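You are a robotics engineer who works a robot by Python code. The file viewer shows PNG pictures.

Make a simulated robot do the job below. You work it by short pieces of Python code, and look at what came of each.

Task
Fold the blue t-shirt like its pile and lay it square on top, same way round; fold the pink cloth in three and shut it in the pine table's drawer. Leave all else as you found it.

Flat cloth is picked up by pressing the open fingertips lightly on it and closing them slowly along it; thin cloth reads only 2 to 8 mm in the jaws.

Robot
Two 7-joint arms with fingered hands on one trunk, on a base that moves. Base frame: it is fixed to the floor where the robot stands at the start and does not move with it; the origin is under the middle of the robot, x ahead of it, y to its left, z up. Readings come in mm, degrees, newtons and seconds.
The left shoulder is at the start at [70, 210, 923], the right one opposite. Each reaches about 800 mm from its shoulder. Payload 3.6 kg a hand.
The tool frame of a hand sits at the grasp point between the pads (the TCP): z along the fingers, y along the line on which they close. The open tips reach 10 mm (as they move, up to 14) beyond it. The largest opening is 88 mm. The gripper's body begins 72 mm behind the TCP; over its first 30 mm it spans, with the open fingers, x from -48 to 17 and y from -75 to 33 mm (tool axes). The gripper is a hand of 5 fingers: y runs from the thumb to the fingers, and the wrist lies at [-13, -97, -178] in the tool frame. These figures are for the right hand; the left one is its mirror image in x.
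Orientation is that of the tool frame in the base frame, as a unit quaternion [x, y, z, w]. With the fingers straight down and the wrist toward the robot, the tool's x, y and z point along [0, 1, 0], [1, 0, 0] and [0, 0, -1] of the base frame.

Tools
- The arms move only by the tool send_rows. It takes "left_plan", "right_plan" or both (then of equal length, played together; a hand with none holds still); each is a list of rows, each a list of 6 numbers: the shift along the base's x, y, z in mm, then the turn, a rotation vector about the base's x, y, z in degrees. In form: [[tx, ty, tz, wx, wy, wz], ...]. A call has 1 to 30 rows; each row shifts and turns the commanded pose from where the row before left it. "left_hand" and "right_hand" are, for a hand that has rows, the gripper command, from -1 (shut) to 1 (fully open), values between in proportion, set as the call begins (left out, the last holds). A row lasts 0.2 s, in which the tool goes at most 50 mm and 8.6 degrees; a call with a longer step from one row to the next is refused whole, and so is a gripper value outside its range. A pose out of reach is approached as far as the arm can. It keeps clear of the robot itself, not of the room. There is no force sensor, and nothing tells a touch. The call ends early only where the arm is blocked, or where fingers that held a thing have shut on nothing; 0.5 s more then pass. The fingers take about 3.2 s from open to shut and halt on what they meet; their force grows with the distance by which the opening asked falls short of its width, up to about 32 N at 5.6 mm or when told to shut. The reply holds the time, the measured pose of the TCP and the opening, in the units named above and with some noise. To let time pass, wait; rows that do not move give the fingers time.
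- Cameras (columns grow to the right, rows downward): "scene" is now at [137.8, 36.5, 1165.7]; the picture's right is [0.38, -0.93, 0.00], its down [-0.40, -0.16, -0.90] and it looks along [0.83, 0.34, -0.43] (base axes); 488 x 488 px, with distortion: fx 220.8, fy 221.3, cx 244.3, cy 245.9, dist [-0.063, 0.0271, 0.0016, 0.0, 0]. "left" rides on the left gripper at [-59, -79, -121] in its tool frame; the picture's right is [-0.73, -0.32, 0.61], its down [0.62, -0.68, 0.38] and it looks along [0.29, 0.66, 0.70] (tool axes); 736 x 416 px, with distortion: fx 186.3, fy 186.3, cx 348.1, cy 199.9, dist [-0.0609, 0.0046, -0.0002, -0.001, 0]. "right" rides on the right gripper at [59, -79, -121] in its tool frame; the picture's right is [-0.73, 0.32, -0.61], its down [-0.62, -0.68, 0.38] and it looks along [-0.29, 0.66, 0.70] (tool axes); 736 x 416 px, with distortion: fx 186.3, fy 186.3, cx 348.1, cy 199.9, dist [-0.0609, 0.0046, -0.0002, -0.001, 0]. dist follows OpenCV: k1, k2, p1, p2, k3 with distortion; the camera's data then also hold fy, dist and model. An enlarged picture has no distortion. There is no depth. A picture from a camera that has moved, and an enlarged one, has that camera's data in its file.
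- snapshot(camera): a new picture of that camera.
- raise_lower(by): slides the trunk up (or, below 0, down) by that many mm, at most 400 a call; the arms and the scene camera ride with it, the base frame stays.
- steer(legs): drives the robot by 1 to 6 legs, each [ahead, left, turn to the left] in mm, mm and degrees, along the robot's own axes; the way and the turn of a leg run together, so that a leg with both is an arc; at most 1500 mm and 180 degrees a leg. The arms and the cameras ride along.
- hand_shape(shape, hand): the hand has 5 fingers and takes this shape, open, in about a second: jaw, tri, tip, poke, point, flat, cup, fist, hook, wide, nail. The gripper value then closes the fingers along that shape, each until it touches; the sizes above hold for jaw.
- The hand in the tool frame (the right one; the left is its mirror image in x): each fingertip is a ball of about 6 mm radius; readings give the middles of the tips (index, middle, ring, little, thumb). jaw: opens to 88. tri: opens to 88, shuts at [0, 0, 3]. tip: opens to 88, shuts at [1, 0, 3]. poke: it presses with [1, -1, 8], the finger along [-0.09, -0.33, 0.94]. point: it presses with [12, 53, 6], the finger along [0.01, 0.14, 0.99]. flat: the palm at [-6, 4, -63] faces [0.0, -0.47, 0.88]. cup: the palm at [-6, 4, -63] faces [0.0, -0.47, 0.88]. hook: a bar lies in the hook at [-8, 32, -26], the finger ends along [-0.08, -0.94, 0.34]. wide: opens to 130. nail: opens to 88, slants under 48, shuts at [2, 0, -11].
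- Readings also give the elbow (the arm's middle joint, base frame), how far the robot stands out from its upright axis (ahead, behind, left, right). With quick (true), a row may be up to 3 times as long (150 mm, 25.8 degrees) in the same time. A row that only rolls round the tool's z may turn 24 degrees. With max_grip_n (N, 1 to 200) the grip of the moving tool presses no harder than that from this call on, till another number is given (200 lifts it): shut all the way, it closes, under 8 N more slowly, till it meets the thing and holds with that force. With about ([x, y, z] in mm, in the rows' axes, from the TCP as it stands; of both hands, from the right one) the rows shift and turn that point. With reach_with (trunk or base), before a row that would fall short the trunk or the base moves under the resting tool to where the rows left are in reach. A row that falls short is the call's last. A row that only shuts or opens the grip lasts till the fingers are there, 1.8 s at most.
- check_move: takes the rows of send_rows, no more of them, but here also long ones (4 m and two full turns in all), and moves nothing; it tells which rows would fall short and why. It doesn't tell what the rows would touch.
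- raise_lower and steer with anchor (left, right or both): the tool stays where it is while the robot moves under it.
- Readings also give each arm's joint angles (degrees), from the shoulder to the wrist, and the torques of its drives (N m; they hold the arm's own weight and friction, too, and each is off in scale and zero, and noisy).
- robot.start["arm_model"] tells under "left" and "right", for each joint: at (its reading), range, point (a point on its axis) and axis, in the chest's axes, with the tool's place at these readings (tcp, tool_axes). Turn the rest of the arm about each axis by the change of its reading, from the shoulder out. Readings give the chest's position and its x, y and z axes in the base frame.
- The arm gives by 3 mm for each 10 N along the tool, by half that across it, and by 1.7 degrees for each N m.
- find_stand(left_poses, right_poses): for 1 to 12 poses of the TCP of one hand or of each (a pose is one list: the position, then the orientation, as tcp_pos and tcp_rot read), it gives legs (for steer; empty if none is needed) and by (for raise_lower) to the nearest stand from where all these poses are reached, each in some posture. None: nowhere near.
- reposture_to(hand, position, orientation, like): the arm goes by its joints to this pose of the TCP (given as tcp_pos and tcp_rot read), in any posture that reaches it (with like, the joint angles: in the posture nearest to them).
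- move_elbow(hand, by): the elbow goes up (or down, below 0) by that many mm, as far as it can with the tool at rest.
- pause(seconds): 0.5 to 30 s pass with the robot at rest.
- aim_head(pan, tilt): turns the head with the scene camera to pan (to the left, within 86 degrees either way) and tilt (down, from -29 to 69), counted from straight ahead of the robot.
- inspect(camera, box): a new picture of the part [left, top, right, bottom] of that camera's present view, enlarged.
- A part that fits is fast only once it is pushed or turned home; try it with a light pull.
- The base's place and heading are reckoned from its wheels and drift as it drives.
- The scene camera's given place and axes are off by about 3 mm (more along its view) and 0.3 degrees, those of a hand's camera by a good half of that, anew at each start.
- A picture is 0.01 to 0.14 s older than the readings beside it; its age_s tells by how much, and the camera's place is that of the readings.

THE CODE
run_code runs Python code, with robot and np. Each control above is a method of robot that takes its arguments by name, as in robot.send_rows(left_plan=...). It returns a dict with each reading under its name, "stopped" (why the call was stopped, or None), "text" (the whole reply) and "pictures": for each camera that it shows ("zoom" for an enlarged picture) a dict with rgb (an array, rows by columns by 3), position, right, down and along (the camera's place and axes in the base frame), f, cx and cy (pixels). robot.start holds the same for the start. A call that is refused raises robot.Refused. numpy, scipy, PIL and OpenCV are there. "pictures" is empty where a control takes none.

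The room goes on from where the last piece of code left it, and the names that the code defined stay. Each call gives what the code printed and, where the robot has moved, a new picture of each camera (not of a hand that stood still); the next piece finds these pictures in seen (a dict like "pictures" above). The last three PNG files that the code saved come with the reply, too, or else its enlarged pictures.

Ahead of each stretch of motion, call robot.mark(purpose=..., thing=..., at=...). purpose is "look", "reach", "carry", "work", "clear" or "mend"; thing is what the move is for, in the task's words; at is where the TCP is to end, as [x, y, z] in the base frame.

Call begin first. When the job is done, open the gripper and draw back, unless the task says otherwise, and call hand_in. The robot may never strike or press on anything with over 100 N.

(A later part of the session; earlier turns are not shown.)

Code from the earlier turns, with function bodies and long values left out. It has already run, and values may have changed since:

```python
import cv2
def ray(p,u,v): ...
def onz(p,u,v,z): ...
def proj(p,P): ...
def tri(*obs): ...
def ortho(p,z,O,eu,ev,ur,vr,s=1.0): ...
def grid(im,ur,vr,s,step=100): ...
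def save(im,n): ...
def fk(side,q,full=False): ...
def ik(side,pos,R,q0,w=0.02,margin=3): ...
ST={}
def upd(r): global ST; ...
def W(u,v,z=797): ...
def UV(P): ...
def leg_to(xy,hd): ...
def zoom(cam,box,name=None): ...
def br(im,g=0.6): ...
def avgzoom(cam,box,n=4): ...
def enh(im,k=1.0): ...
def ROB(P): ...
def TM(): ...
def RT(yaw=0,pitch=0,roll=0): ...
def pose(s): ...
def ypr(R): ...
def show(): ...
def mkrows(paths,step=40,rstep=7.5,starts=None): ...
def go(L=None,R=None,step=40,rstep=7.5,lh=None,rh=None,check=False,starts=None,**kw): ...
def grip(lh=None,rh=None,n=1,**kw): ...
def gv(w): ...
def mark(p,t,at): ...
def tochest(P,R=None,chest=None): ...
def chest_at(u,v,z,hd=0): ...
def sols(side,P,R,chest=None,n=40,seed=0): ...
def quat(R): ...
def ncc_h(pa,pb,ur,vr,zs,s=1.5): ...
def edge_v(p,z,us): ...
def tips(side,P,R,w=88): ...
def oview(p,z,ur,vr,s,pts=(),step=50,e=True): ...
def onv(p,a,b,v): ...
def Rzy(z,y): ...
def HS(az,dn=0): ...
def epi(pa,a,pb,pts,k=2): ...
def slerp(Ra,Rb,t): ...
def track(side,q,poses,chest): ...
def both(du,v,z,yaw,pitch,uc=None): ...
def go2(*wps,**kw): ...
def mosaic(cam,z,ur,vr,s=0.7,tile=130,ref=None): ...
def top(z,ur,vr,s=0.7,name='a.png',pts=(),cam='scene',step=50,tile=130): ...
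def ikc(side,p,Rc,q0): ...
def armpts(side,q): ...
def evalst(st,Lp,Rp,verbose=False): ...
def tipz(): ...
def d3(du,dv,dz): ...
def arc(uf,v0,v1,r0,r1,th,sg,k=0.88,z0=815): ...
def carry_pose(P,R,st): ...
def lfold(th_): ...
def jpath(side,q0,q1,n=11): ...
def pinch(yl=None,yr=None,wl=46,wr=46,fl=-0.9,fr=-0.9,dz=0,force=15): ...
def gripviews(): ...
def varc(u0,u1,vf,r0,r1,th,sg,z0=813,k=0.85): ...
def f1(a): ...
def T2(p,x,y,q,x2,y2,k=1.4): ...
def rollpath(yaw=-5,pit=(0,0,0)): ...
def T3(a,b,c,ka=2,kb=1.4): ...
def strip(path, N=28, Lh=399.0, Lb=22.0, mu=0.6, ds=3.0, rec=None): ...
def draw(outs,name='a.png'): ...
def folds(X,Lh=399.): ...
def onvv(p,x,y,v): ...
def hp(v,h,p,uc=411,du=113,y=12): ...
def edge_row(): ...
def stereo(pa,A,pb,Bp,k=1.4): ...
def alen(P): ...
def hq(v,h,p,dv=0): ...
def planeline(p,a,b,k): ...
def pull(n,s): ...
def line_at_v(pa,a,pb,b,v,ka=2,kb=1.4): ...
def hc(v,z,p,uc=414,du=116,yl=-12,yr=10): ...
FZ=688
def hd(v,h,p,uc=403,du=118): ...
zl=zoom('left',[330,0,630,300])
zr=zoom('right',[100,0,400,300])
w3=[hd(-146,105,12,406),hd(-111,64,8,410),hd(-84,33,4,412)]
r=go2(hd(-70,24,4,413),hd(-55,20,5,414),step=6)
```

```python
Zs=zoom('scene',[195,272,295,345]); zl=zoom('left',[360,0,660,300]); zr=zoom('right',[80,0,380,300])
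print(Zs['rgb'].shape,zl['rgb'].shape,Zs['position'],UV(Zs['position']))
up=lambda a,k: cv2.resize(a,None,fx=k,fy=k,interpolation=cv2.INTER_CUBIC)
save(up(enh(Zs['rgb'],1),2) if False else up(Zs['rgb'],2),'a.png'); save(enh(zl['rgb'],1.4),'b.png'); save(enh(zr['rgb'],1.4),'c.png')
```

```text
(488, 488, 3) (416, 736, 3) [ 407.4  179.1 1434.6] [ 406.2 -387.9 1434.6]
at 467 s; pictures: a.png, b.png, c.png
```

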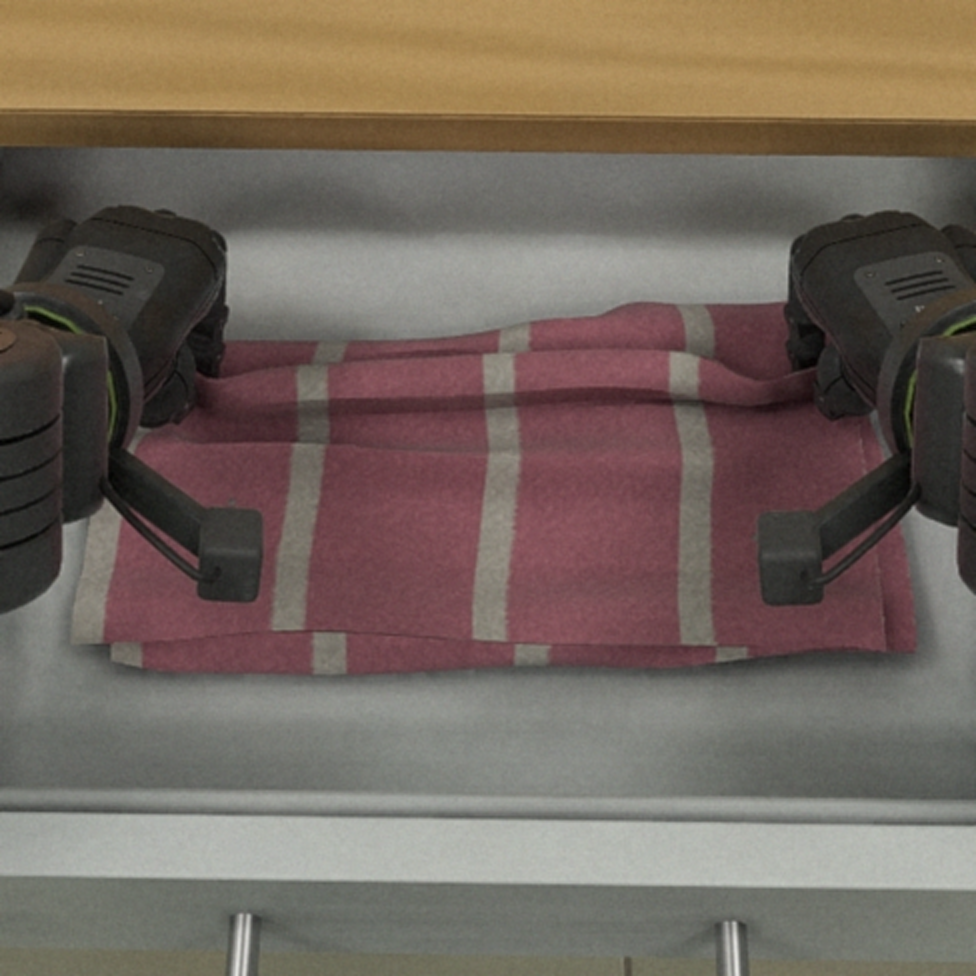

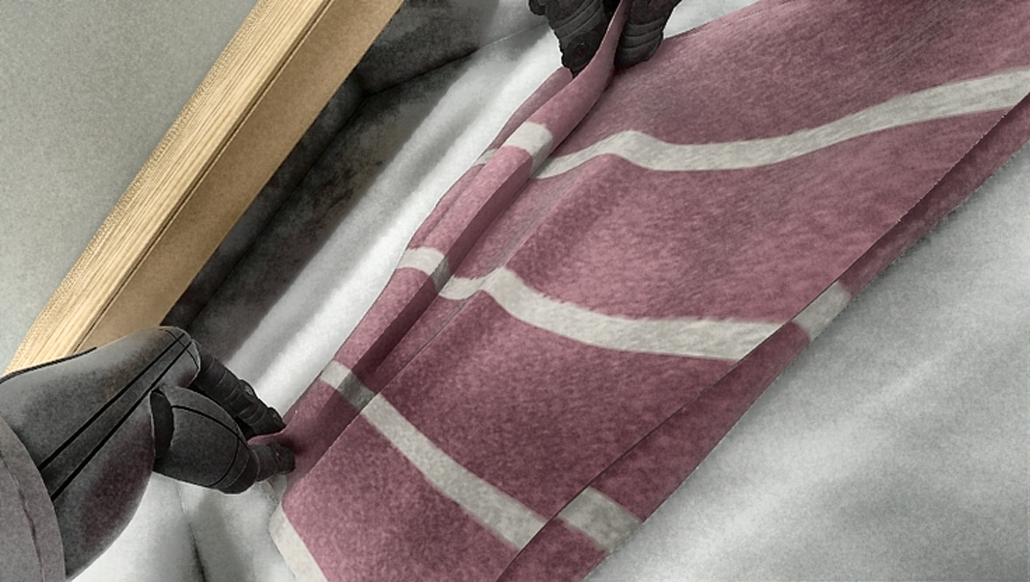

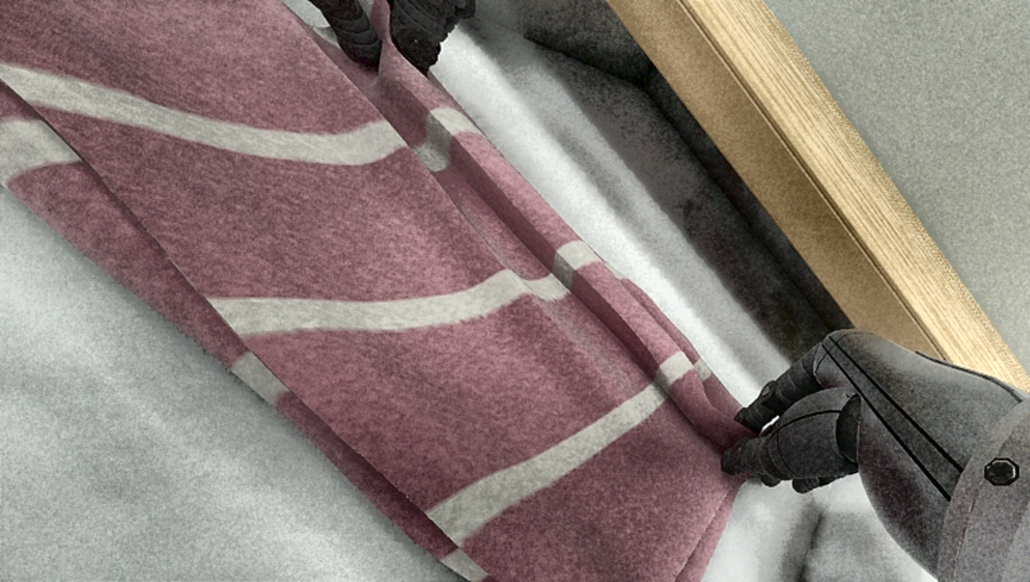

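```python
print('C edge mid L',T3((472,638),(737,359),(208,298)))
print('C edge mid R',T3((504,640),(790,322),(240,335)))
print('wave mid L',T3((488,452),(485,288),(508,270)))
print('wave mid R',T3((521,455),(505,267),(528,292)))
print('ridge near L',T3((485,394),(430,272),(556,250)))
print('ridge near R',T3((515,392),(445,256),(576,270)))
print('ridge far L',T3((484,355),(396,266),(578,240)))
print('ridge far R',T3((513,353),(410,248),(600,260)))
print('near fold mid L',T3((514,665),(810,342),(230,370)))
print('left stripe wave', T3((295,443),(360,412),(388,120)))
print(ST['left_fingertips'],ST['right_fingertips'])
print(tipz())
```

```text
C edge mid L (array([ 403. , -148.1,  705.5]), [0.8, 0.7, 0.6])
C edge mid R (array([ 414.3, -149.3,  706.6]), [1.3, 1.2, 1.1])
wave mid L (array([408.2, -83. , 705.7]), [1.3, 0.8, 0.6])
wave mid R (array([419.6, -83.4, 705.6]), [0.6, 0.5, 0.1])
ridge near L (array([406.5, -62. , 711.7]), [0.3, 1.1, 0.9])
ridge near R (array([417.2, -60.5, 710.3]), [0.3, 0.5, 0.2])
ridge far L (array([404.6, -47.9, 714.5]), [1.5, 3.3, 2.8])
ridge far R (array([415.9, -46. , 713.7]), [1.3, 2.9, 1.8])
near fold mid L (array([ 417.1, -154.1,  697.1]), [0.5, 0.6, 0.7])
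left stripe wave (array([337.2, -78.5, 705.4]), [0.8, 0.8, 0.2])
[[-5.0, 2.7, 4.1], [8.6, -0.7, 3.7], [23.2, -1.6, -0.1], [36.4, -0.2, -10.6], [-0.3, -8.2, 3.4]] [[5.0, 6.2, 4.7], [-11.8, 4.1, 6.4], [-22.7, -2.1, 1.1], [-36.1, -0.2, -10.3], [0.1, -6.0, 4.2]]
left [[301.7, -53.8, 704.3], [287.7, -53.8, 704.5], [273.2, -51.4, 708.2], [260.6, -47.6, 718.8], [294.5, -63.2, 704.1]]
right [[525.5, -50.9, 704.3], [542.3, -48.7, 702.5], [554.5, -52.5, 707.3], [567.2, -48.3, 718.8], [533.2, -61.5, 703.8]]
None
at 467 s; pictures: none, as the robot has not moved
```

```python
mark('clear','pink cloth',W(528,-40,713))
pl,Rl=pose('left'); pr,Rr=pose('right'); ql=UV(pl); qr=UV(pr)
def hp(q,yaw,pitch,d,dz):
    y=np.array([-np.sin(np.radians(yaw)),np.cos(np.radians(yaw))])
    return (W(q[0]+y[0]*d,q[1]+y[1]*d,q[2]+dz),RT(yaw,pitch))
r=go(L=[hp(ql,-14,9,16,5)],R=[hp(qr,14,9,16,5)],step=2.5,lh=gv(36),rh=gv(36)); print(r['stopped'])
show(); tipz()
top(FZ+9,(200,620),(-260,40),0.45,'t.png',step=20); gripviews()
```

```text
None
left uvz [299.3 -40.2 712.4] ypr [-13.9   8.9  -0.1] w 37.1 q [36.6, 36.1, -86.7, 90.5, -8.4, -44.1, 82.4] elb [  37.9 -288.  1019. ]
right uvz [528.4 -40.  713.1] ypr [14.   9.2  0. ] w 35.0 q [33.7, 38.5, -82.9, 91.4, -9.2, -42.4, 80.5] elb [ 784.7 -298.2 1018. ]
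robot uv [ 408.1 -514.7 1230.7] hd 0.1 t 469.1
left [[311.2, -17.0, 713.9], [296.8, -14.5, 712.8], [282.9, -12.1, 716.9], [271.3, -8.7, 726.3], [293.8, -63.7, 707.0]]
right [[517.8, -17.6, 713.2], [531.5, -15.0, 714.8], [544.2, -11.1, 717.9], [557.6, -7.4, 727.0], [534.4, -63.5, 706.9]]
at 469 s; pictures: scene, right, left, t.png, g.png
```

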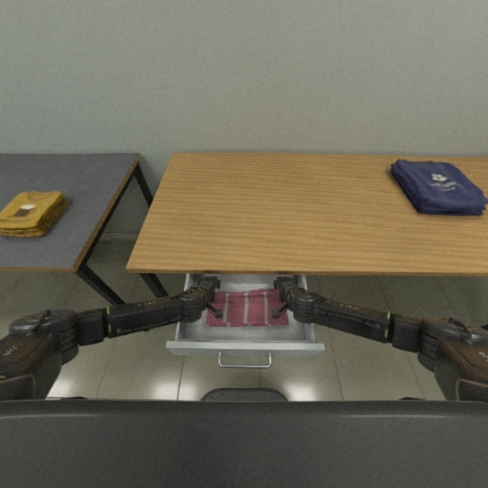

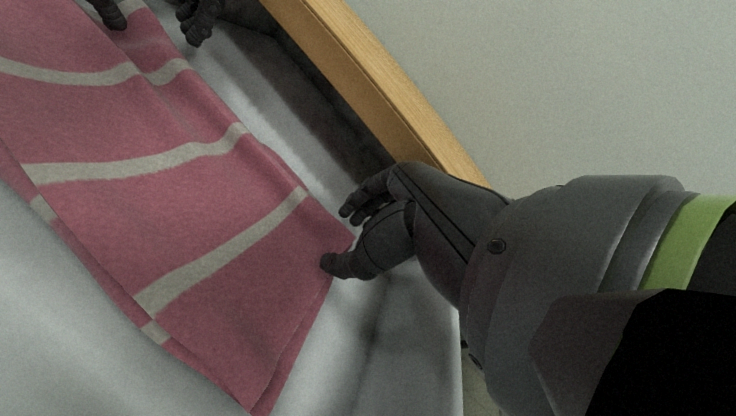

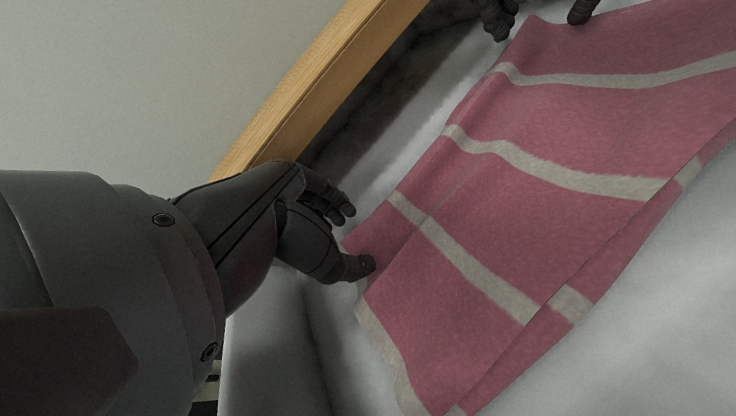

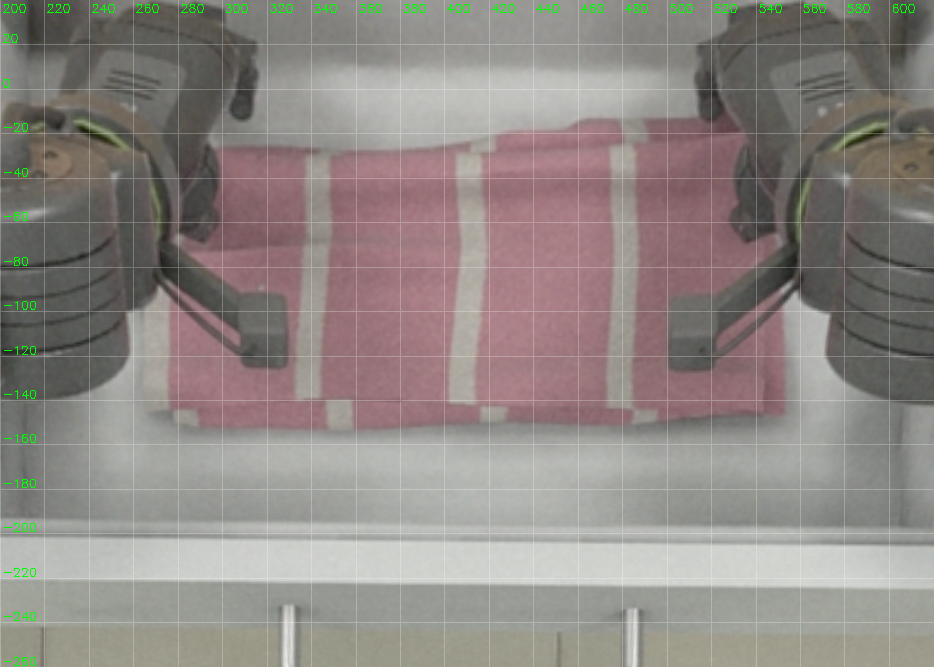

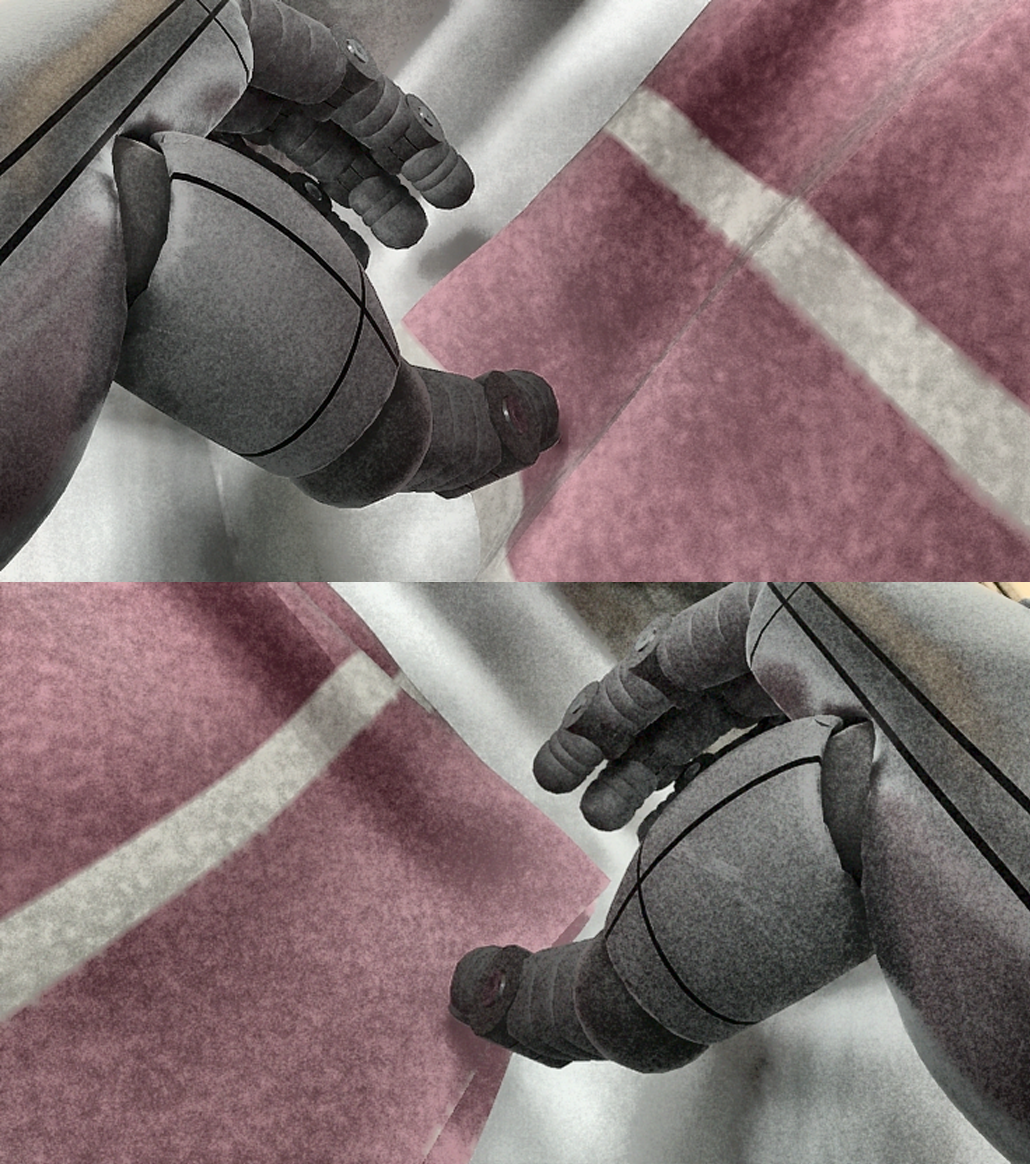

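```python
mark('clear','pink cloth',W(560,-130,815))
L=[(W(298,-45,724),RT(-14,9)),(W(290,-85,750),RT(-12,12)),(W(262,-125,815),RT(-8,20))]
R=[(W(530,-45,724),RT(14,9)),(W(538,-85,750),RT(12,12)),(W(560,-125,815),RT(8,20))]
c=go(L=L,R=R,step=16,check=True)
if 'short' not in c['text']:
    r=go(L=L,R=R,step=16); print(r['stopped']); show()
    top(FZ+9,(200,620),(-260,40),0.45,'t.png',step=20)
    Zs=zoom('scene',[195,272,295,345]); save(up(Zs['rgb'],2),'a.png')
```

```text
11 rows: every row is in reach
left fingertips at the last pose, as now bent (base frame): [[627.0, 406.0, 820.0], [624.0, 420.0, 820.0], [620.0, 433.0, 823.0], [616.0, 445.0, 833.0], [581.0, 401.0, 804.0]]
right fingertips at the last pose, as now bent (base frame): [[726.0, 143.0, 819.0], [732.0, 130.0, 820.0], [738.0, 117.0, 823.0], [743.0, 105.0, 833.0], [687.0, 116.0, 803.0]]
None
left uvz [ 262.5 -124.9  815.4] ypr [-8.  20.  -0.1] w 37.1 q [25.7, 53.8, -83.5, 124.3, -28.3, -63.7, 91.4] elb [ -34.4 -356.  1049. ]
right uvz [ 560.  -125.2  814.5] ypr [ 7.9 20.2  0.3] w 35.0 q [22.8, 55.7, -80.7, 124.5, -29.3, -61.9, 91.7] elb [ 853.2 -363.3 1052. ]
robot uv [ 408.1 -514.7 1231.2] hd 0.1 t 471.9
at 472 s; pictures: scene, right, left, t.png, a.png
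```

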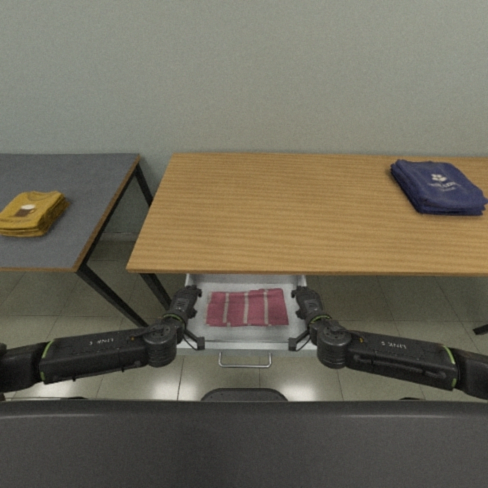

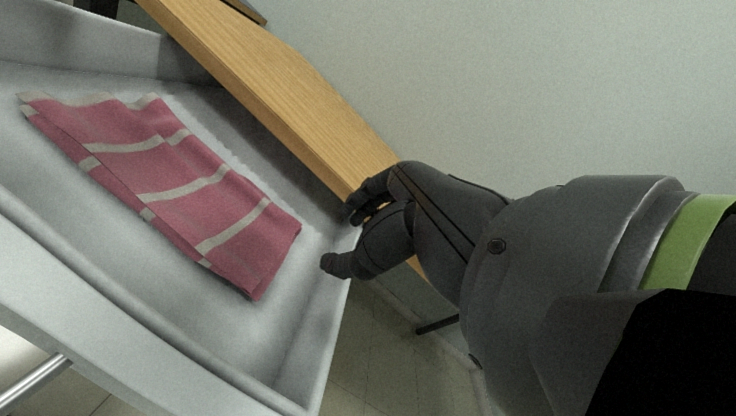

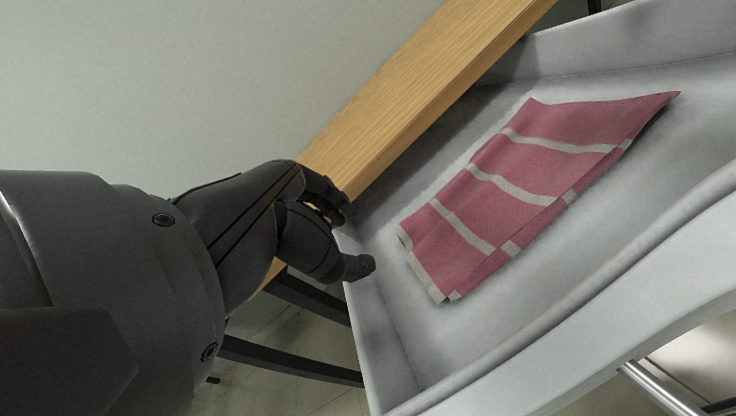

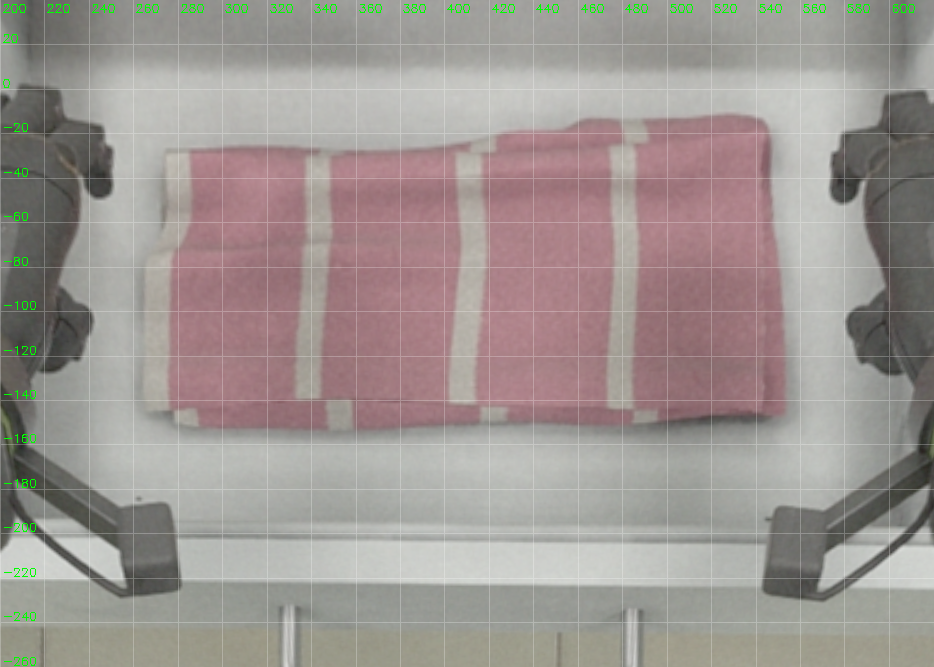

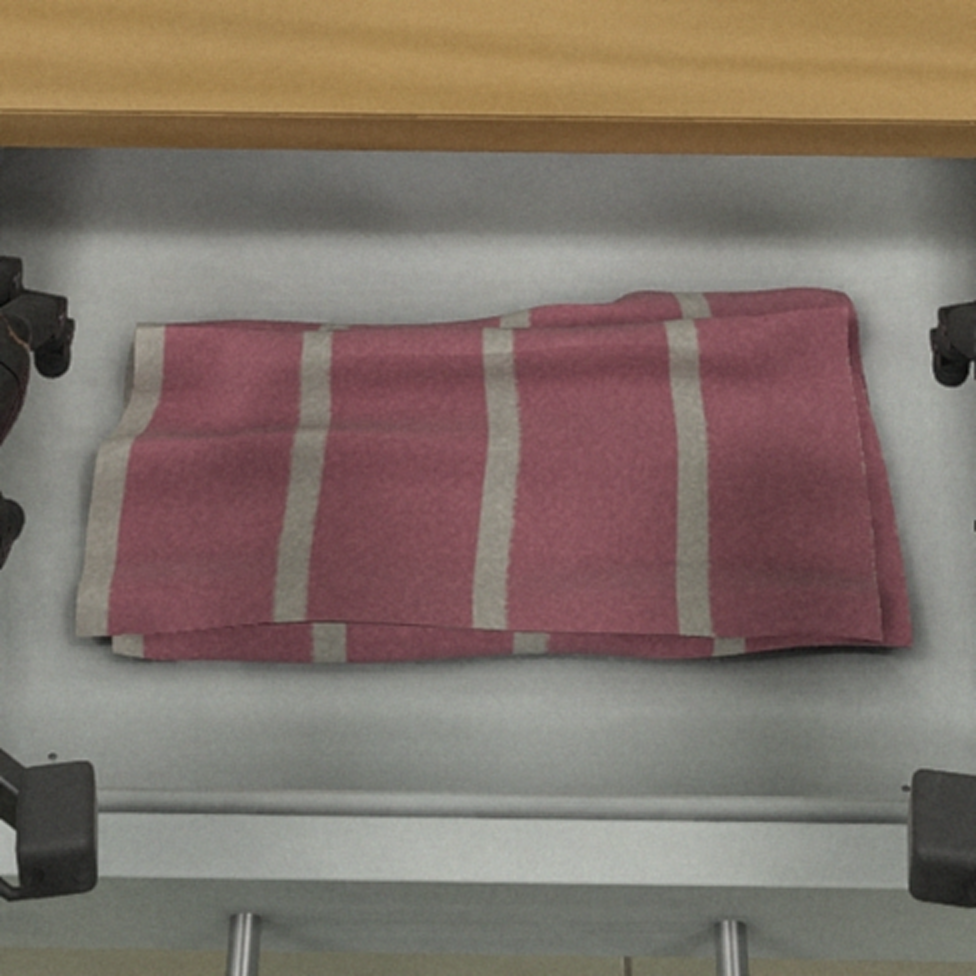

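```python
zl=zoom('left',[380,70,700,320]); zr=zoom('right',[0,70,320,320])
save(enh(zl['rgb'],1.4),'b.png'); save(enh(zr['rgb'],1.4),'c.png')
z1=zoom('left',[380,200,500,320]); z2=zoom('right',[210,195,330,315]); save(np.vstack([enh(z1['rgb'],1.4),enh(z2['rgb'],1.4)]),'g.png')
```

```text
at 472 s; pictures: b.png, c.png, g.png
```

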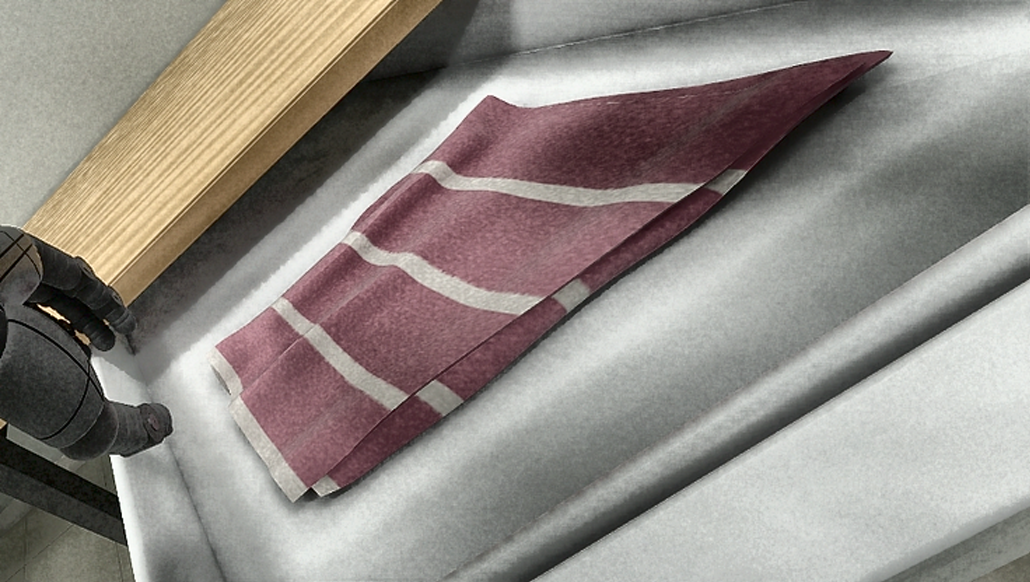

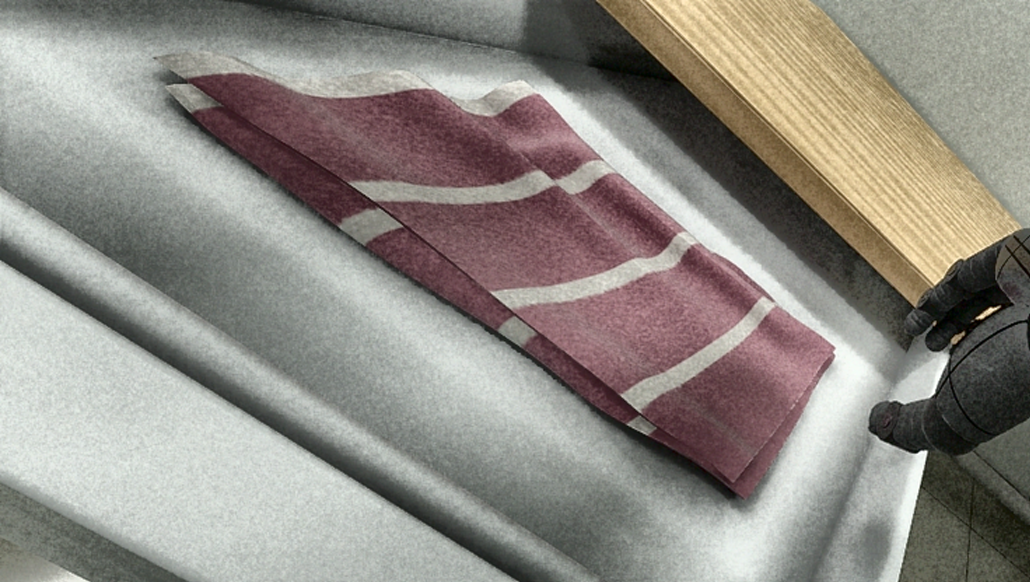

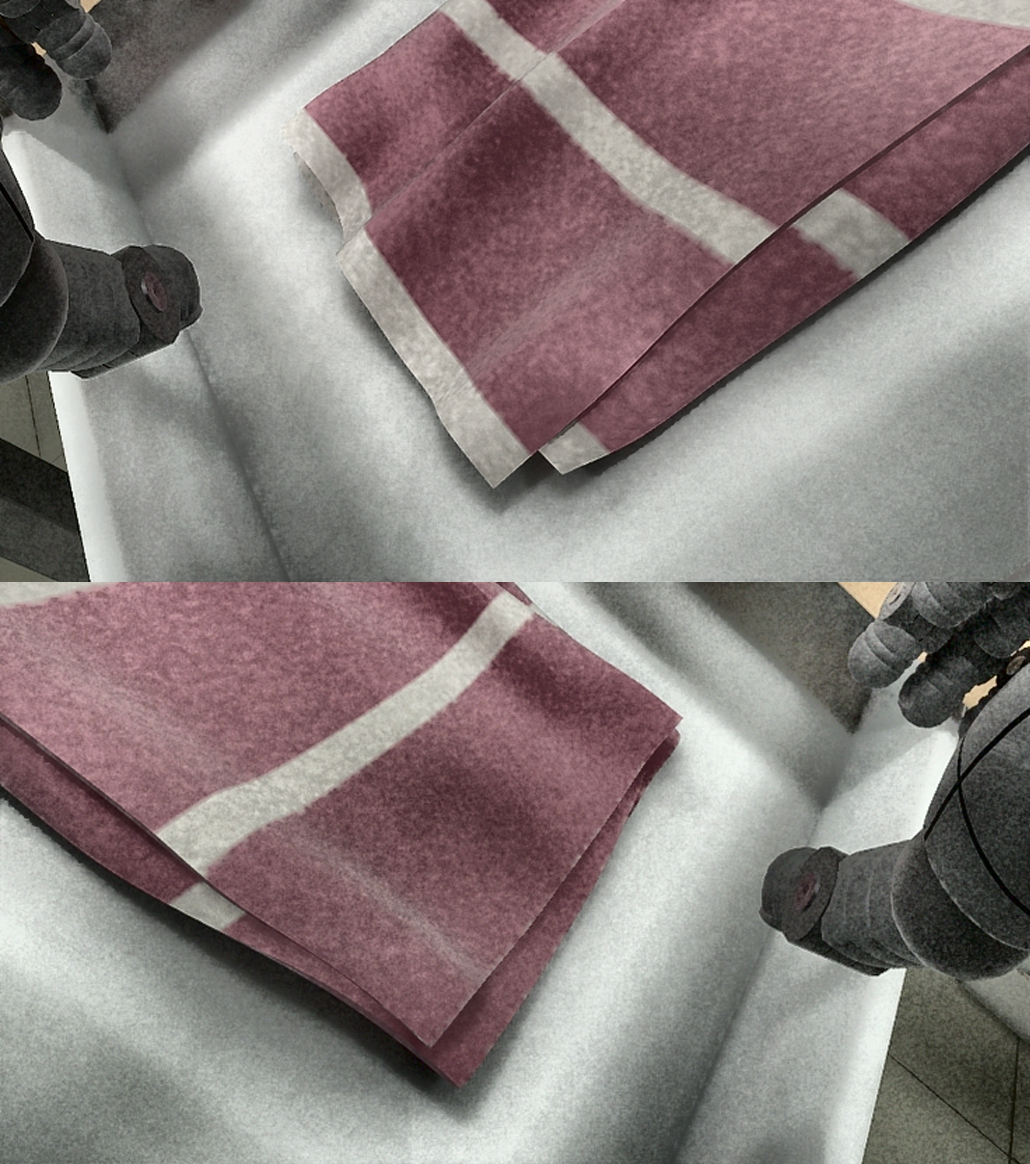

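```python
for n,a,b,c in [('C near L',(77,636),(294,502),(153,57)),('fold near L',(113,653),(320,497),(166,86)),('C near R',(882,641),(868,53),(732,480)),('fold near R',(912,646),(892,52),(743,498)),
 ('far L',(136,323),(214,347),(524,81)),('far R',(848,305),(489,95),(835,347)),('wave L',(98,446),(229,402),(410,71)),('C edge s1',(273,622),(391,411),(345,182)),('C edge s2',(473,627),(520,315),(493,291)),('C edge s3',(679,634),(672,202),(620,395)),
 ('fold s1',(313,661),(444,417),(338,225)),('fold s2',(514,657),(568,310),(498,330)),('fold s3',(712,655),(724,196),(627,425)),('far s2',(484,329),(343,241),(683,232))]:
    print(n,T3(a,b,c))
```

```text
C near L (array([ 266. , -146.8,  699.3]), [1.3, 1.1, 0.3])
fold near L (array([ 278.4, -151.2,  697. ]), [1.0, 1.0, 0.2])
C near R (array([ 539.6, -151. ,  714.9]), [0.5, 0.8, 0.4])
fold near R (array([ 551. , -150. ,  705.4]), [0.6, 0.1, 0.5])
far L (array([282.4, -42.3, 721.6]), [4.2, 4.2, 2.0])
far R (array([540.3, -27.4, 713.2]), [1.1, 0.1, 1.1])
wave L (array([268.8, -82. , 709.4]), [0.9, 1.3, 1.4])
C edge s1 (array([ 333.5, -142.1,  701.6]), [0.7, 0.3, 0.4])
C edge s2 (array([ 403. , -144.1,  705.2]), [0.4, 0.7, 0.7])
C edge s3 (array([ 473.1, -146.1,  705.7]), [0.5, 0.5, 0.4])
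fold s1 (array([ 347.7, -152.8,  693.2]), [0.9, 1.1, 0.2])
fold s2 (array([ 416.9, -151. ,  697.2]), [0.6, 0.2, 0.4])
fold s3 (array([ 485. , -151.3,  698.4]), [0.8, 0.5, 0.5])
far s2 (array([405.6, -38.5, 711.3]), [2.0, 0.8, 2.3])
at 472 s; pictures: none, as the robot has not moved
```

```python
Zs=zoom('scene',[200,285,240,330]); zl=zoom('left',[385,205,455,275]); zr=zoom('right',[90,70,190,150])
save(up(Zs['rgb'],2),'a.png'); save(enh(zl['rgb'],1.4),'b.png'); save(enh(zr['rgb'],1.4),'c.png')
```

```text
at 472 s; pictures: a.png, b.png, c.png
```

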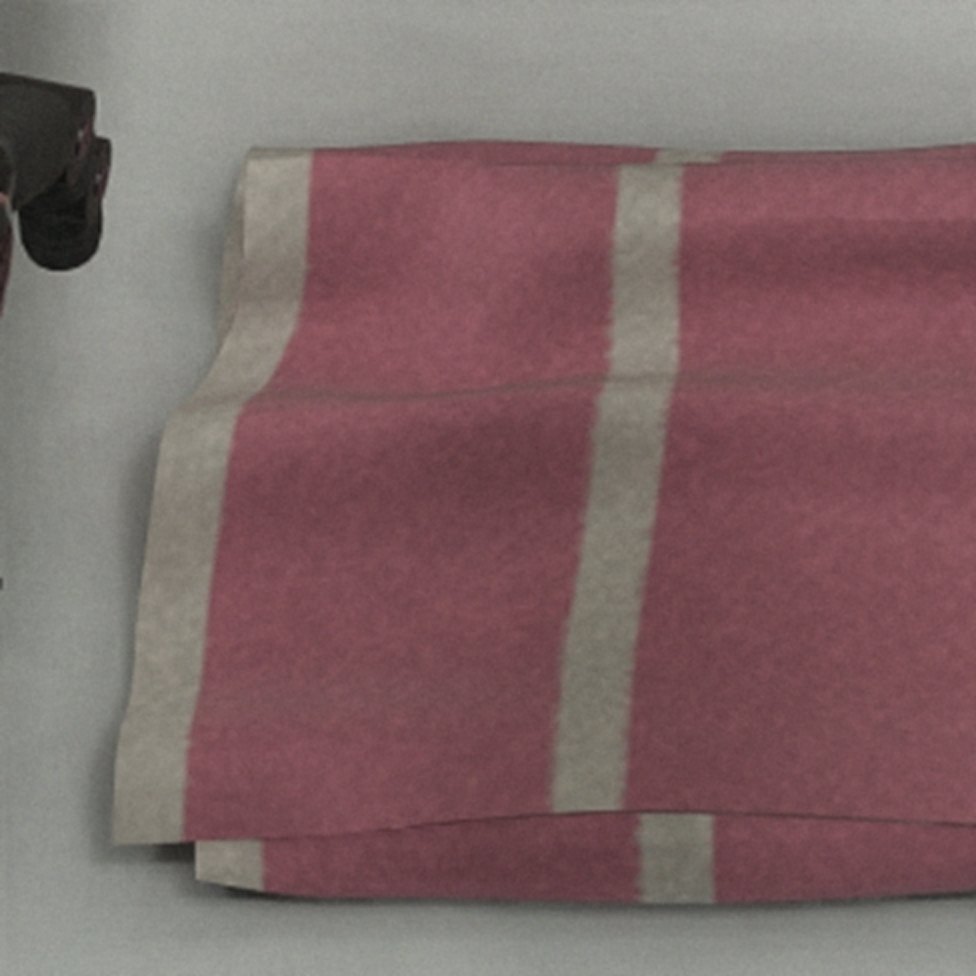

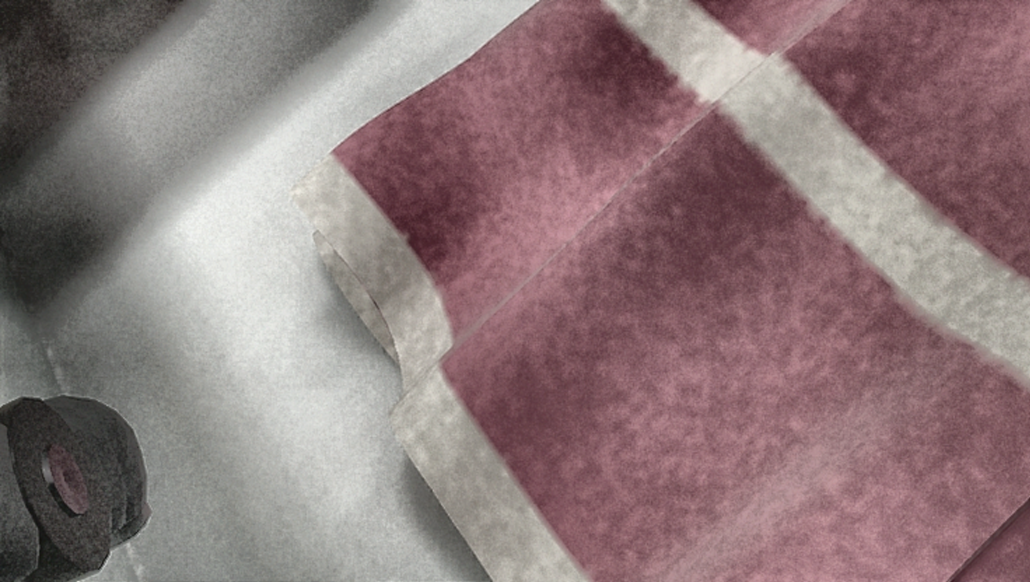

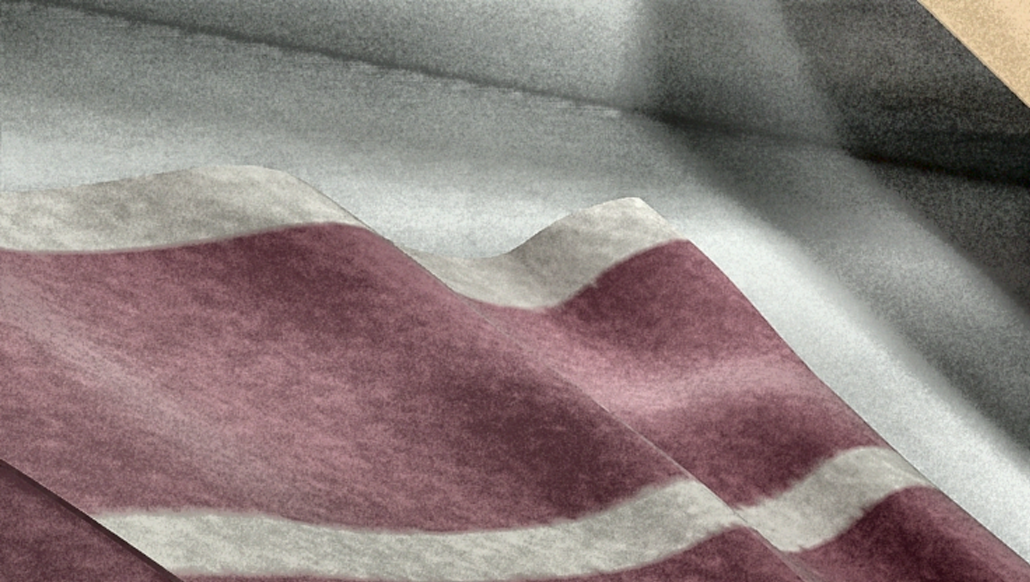

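```python
print(T3((313,152),(332,152),(687,240)), T3((247,150),(290,195),(638,198)))
print('wave',T3((238,415),(441,366),(335,223)), 'trough',T3((300,320),(443,300),(530,310)))
Zs=zoom('scene',[205,330,285,380]); save(up(Zs['rgb'],2),'a.png')
```

```text
(array([287.8, -39. , 717.5]), [1.5, 0.8, 1.0]) (array([276.9, -39.1, 717.2]), [1.8, 0.7, 1.1])
wave (array([278.5, -81.2, 707. ]), [2.0, 0.8, 2.3]) trough (array([284.5, -59.1, 694.9]), [2.1, 1.1, 1.1])
at 472 s; pictures: a.png
```

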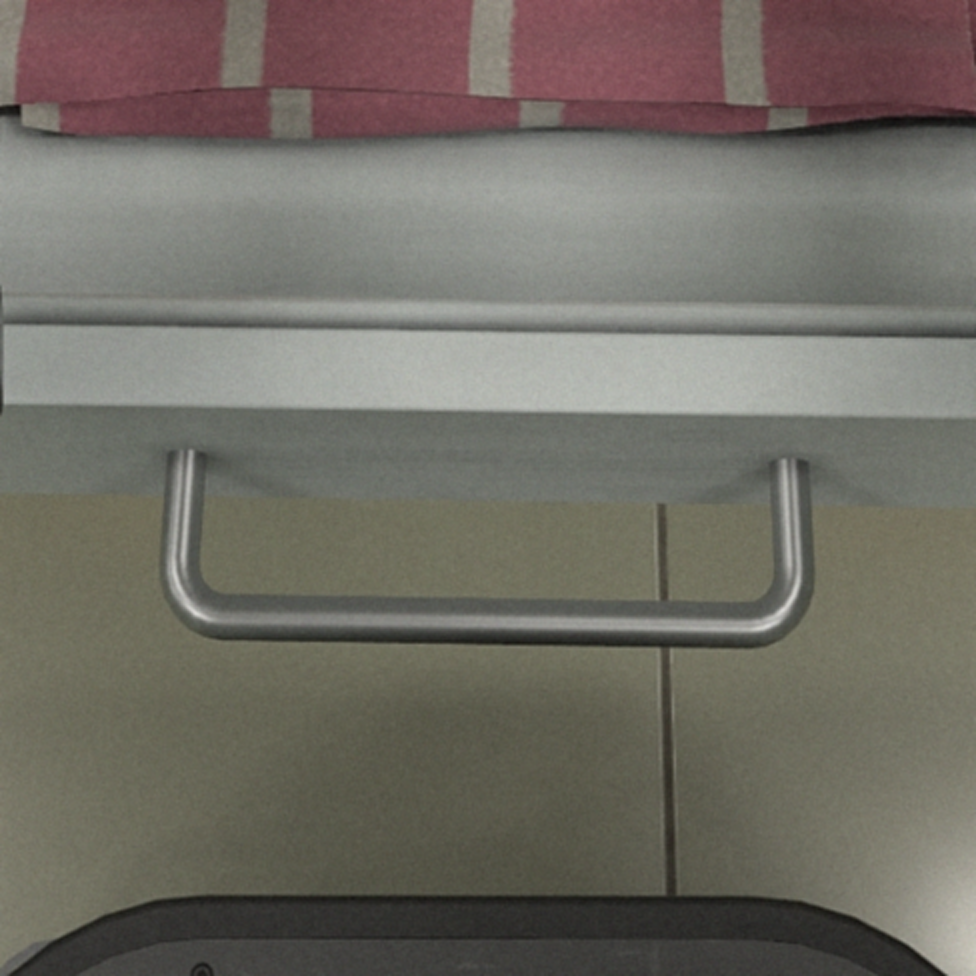

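```python
bar=[UV(onz(Zs,x/2,y/2,720.4)) for x,y in((260,618),(490,622),(730,626))]; print(bar)
vb=bar[1][1]
Rg=RT(-0.5,40)
G=np.array([405,vb+7.0,711.8]); ax=np.array([0,0.643,-0.766])
def GP(d): q=G-ax*d; return (W(*q),Rg)
Rp=[(W(490,-235,825),RT(4,30)),(W(420,-315,795),RT(0,38)),GP(50),GP(28)]
Lp=[(W(240,-135,840),RT(-8,22)),(W(215,-145,865),RT(-8,24)),(W(205,-150,875),RT(-8,25)),(W(200,-152,880),RT(-8,25))]
print([UV(p[0]) for p in Rp])
c=go(L=Lp+[Lp[-1]]*2,R=Rp+[GP(0),(W(G[0]+2,-15.8,712),Rg)],step=1000,rstep=90,check=True)
```

```text
[array([ 353.2, -274.6,  720.4]), array([ 408.4, -275.2,  720.4]), array([ 465.9, -275.9,  720.4])]
[array([ 490., -235.,  825.]), array([ 420., -315.,  795.]), array([ 405. , -300.4,  750.1]), array([ 405. , -286.2,  733.2])]
6 rows: every row is in reach
left fingertips at the last pose, as now bent (base frame): [[579.0, 455.0, 887.0], [576.0, 469.0, 887.0], [572.0, 482.0, 890.0], [567.0, 493.0, 899.0], [535.0, 450.0, 867.0]]
right fingertips at the last pose, as now bent (base frame): [[774.0, 320.0, 725.0], [778.0, 307.0, 725.0], [781.0, 293.0, 728.0], [781.0, 279.0, 737.0], [740.0, 303.0, 694.0]]
at 472 s; pictures: scene
```

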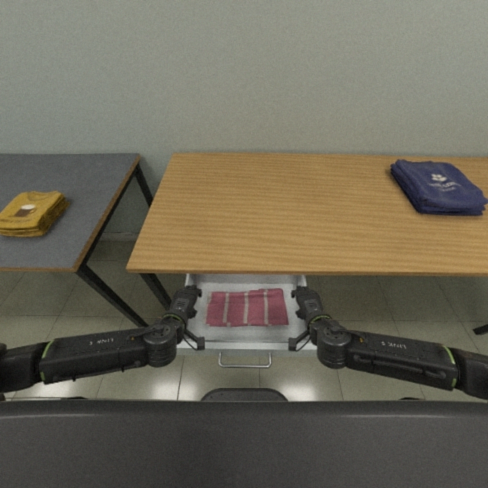

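```python
G=np.array([405,-269.0,711.8])
Rp=[(W(490,-228,822),RT(4,27)),(W(425,-292,792),RT(0,35)),GP(42),GP(24)]
c=go(L=Lp,R=Rp,step=[32,28,18,10],check=True)
if 'short' not in c['text']:
    mark('reach',"pine table's drawer",GP(0)[0])
    r=go(L=Lp,R=Rp,step=[32,28,18,10],rh=gv(25),max_grip_n=200); print(r['stopped']); show(); tipz()
    Zs=zoom('scene',[205,330,285,390]); save(up(Zs['rgb'],2),'a.png'); zr=zoom('right',[200,120,480,330]); save(enh(zr['rgb'],1.4),'c.png')
```

```text
13 rows: every row is in reach
left fingertips at the last pose, as now bent (base frame): [[580.0, 455.0, 887.0], [577.0, 469.0, 887.0], [572.0, 482.0, 889.0], [567.0, 494.0, 899.0], [535.0, 450.0, 867.0]]
right fingertips at the last pose, as now bent (base frame): [[521.0, 228.0, 743.0], [526.0, 215.0, 744.0], [529.0, 201.0, 746.0], [528.0, 187.0, 755.0], [487.0, 210.0, 712.0]]
None
left uvz [ 199.8 -152.2  879. ] ypr [-8.  25.2 -0. ] w 37.1 q [24.1, 72.1, -83.6, 137.8, -36.2, -61.2, 98.7] elb [ -87.4 -394.9 1122. ]
right uvz [ 404.4 -284.8  730.9] ypr [-0.3 39.9 -0.2] w 24.1 q [-24.4, 12.4, -61.8, 87.7, -103.0, -65.8, 110.4] elb [ 657.5 -558.1  948. ]
robot uv [ 408.1 -514.7 1231.5] hd 0.1 t 475.9
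left [[209.1, -129.4, 887.6], [194.6, -128.0, 886.3], [180.4, -128.2, 889.9], [168.1, -128.6, 899.1], [197.1, -173.7, 867.0]]
right [[399.2, -267.7, 739.6], [414.2, -268.1, 739.8], [427.5, -271.1, 743.7], [440.2, -275.8, 751.9], [404.3, -297.9, 717.2]]
at 476 s; pictures: scene, right, left, a.png, c.png
```

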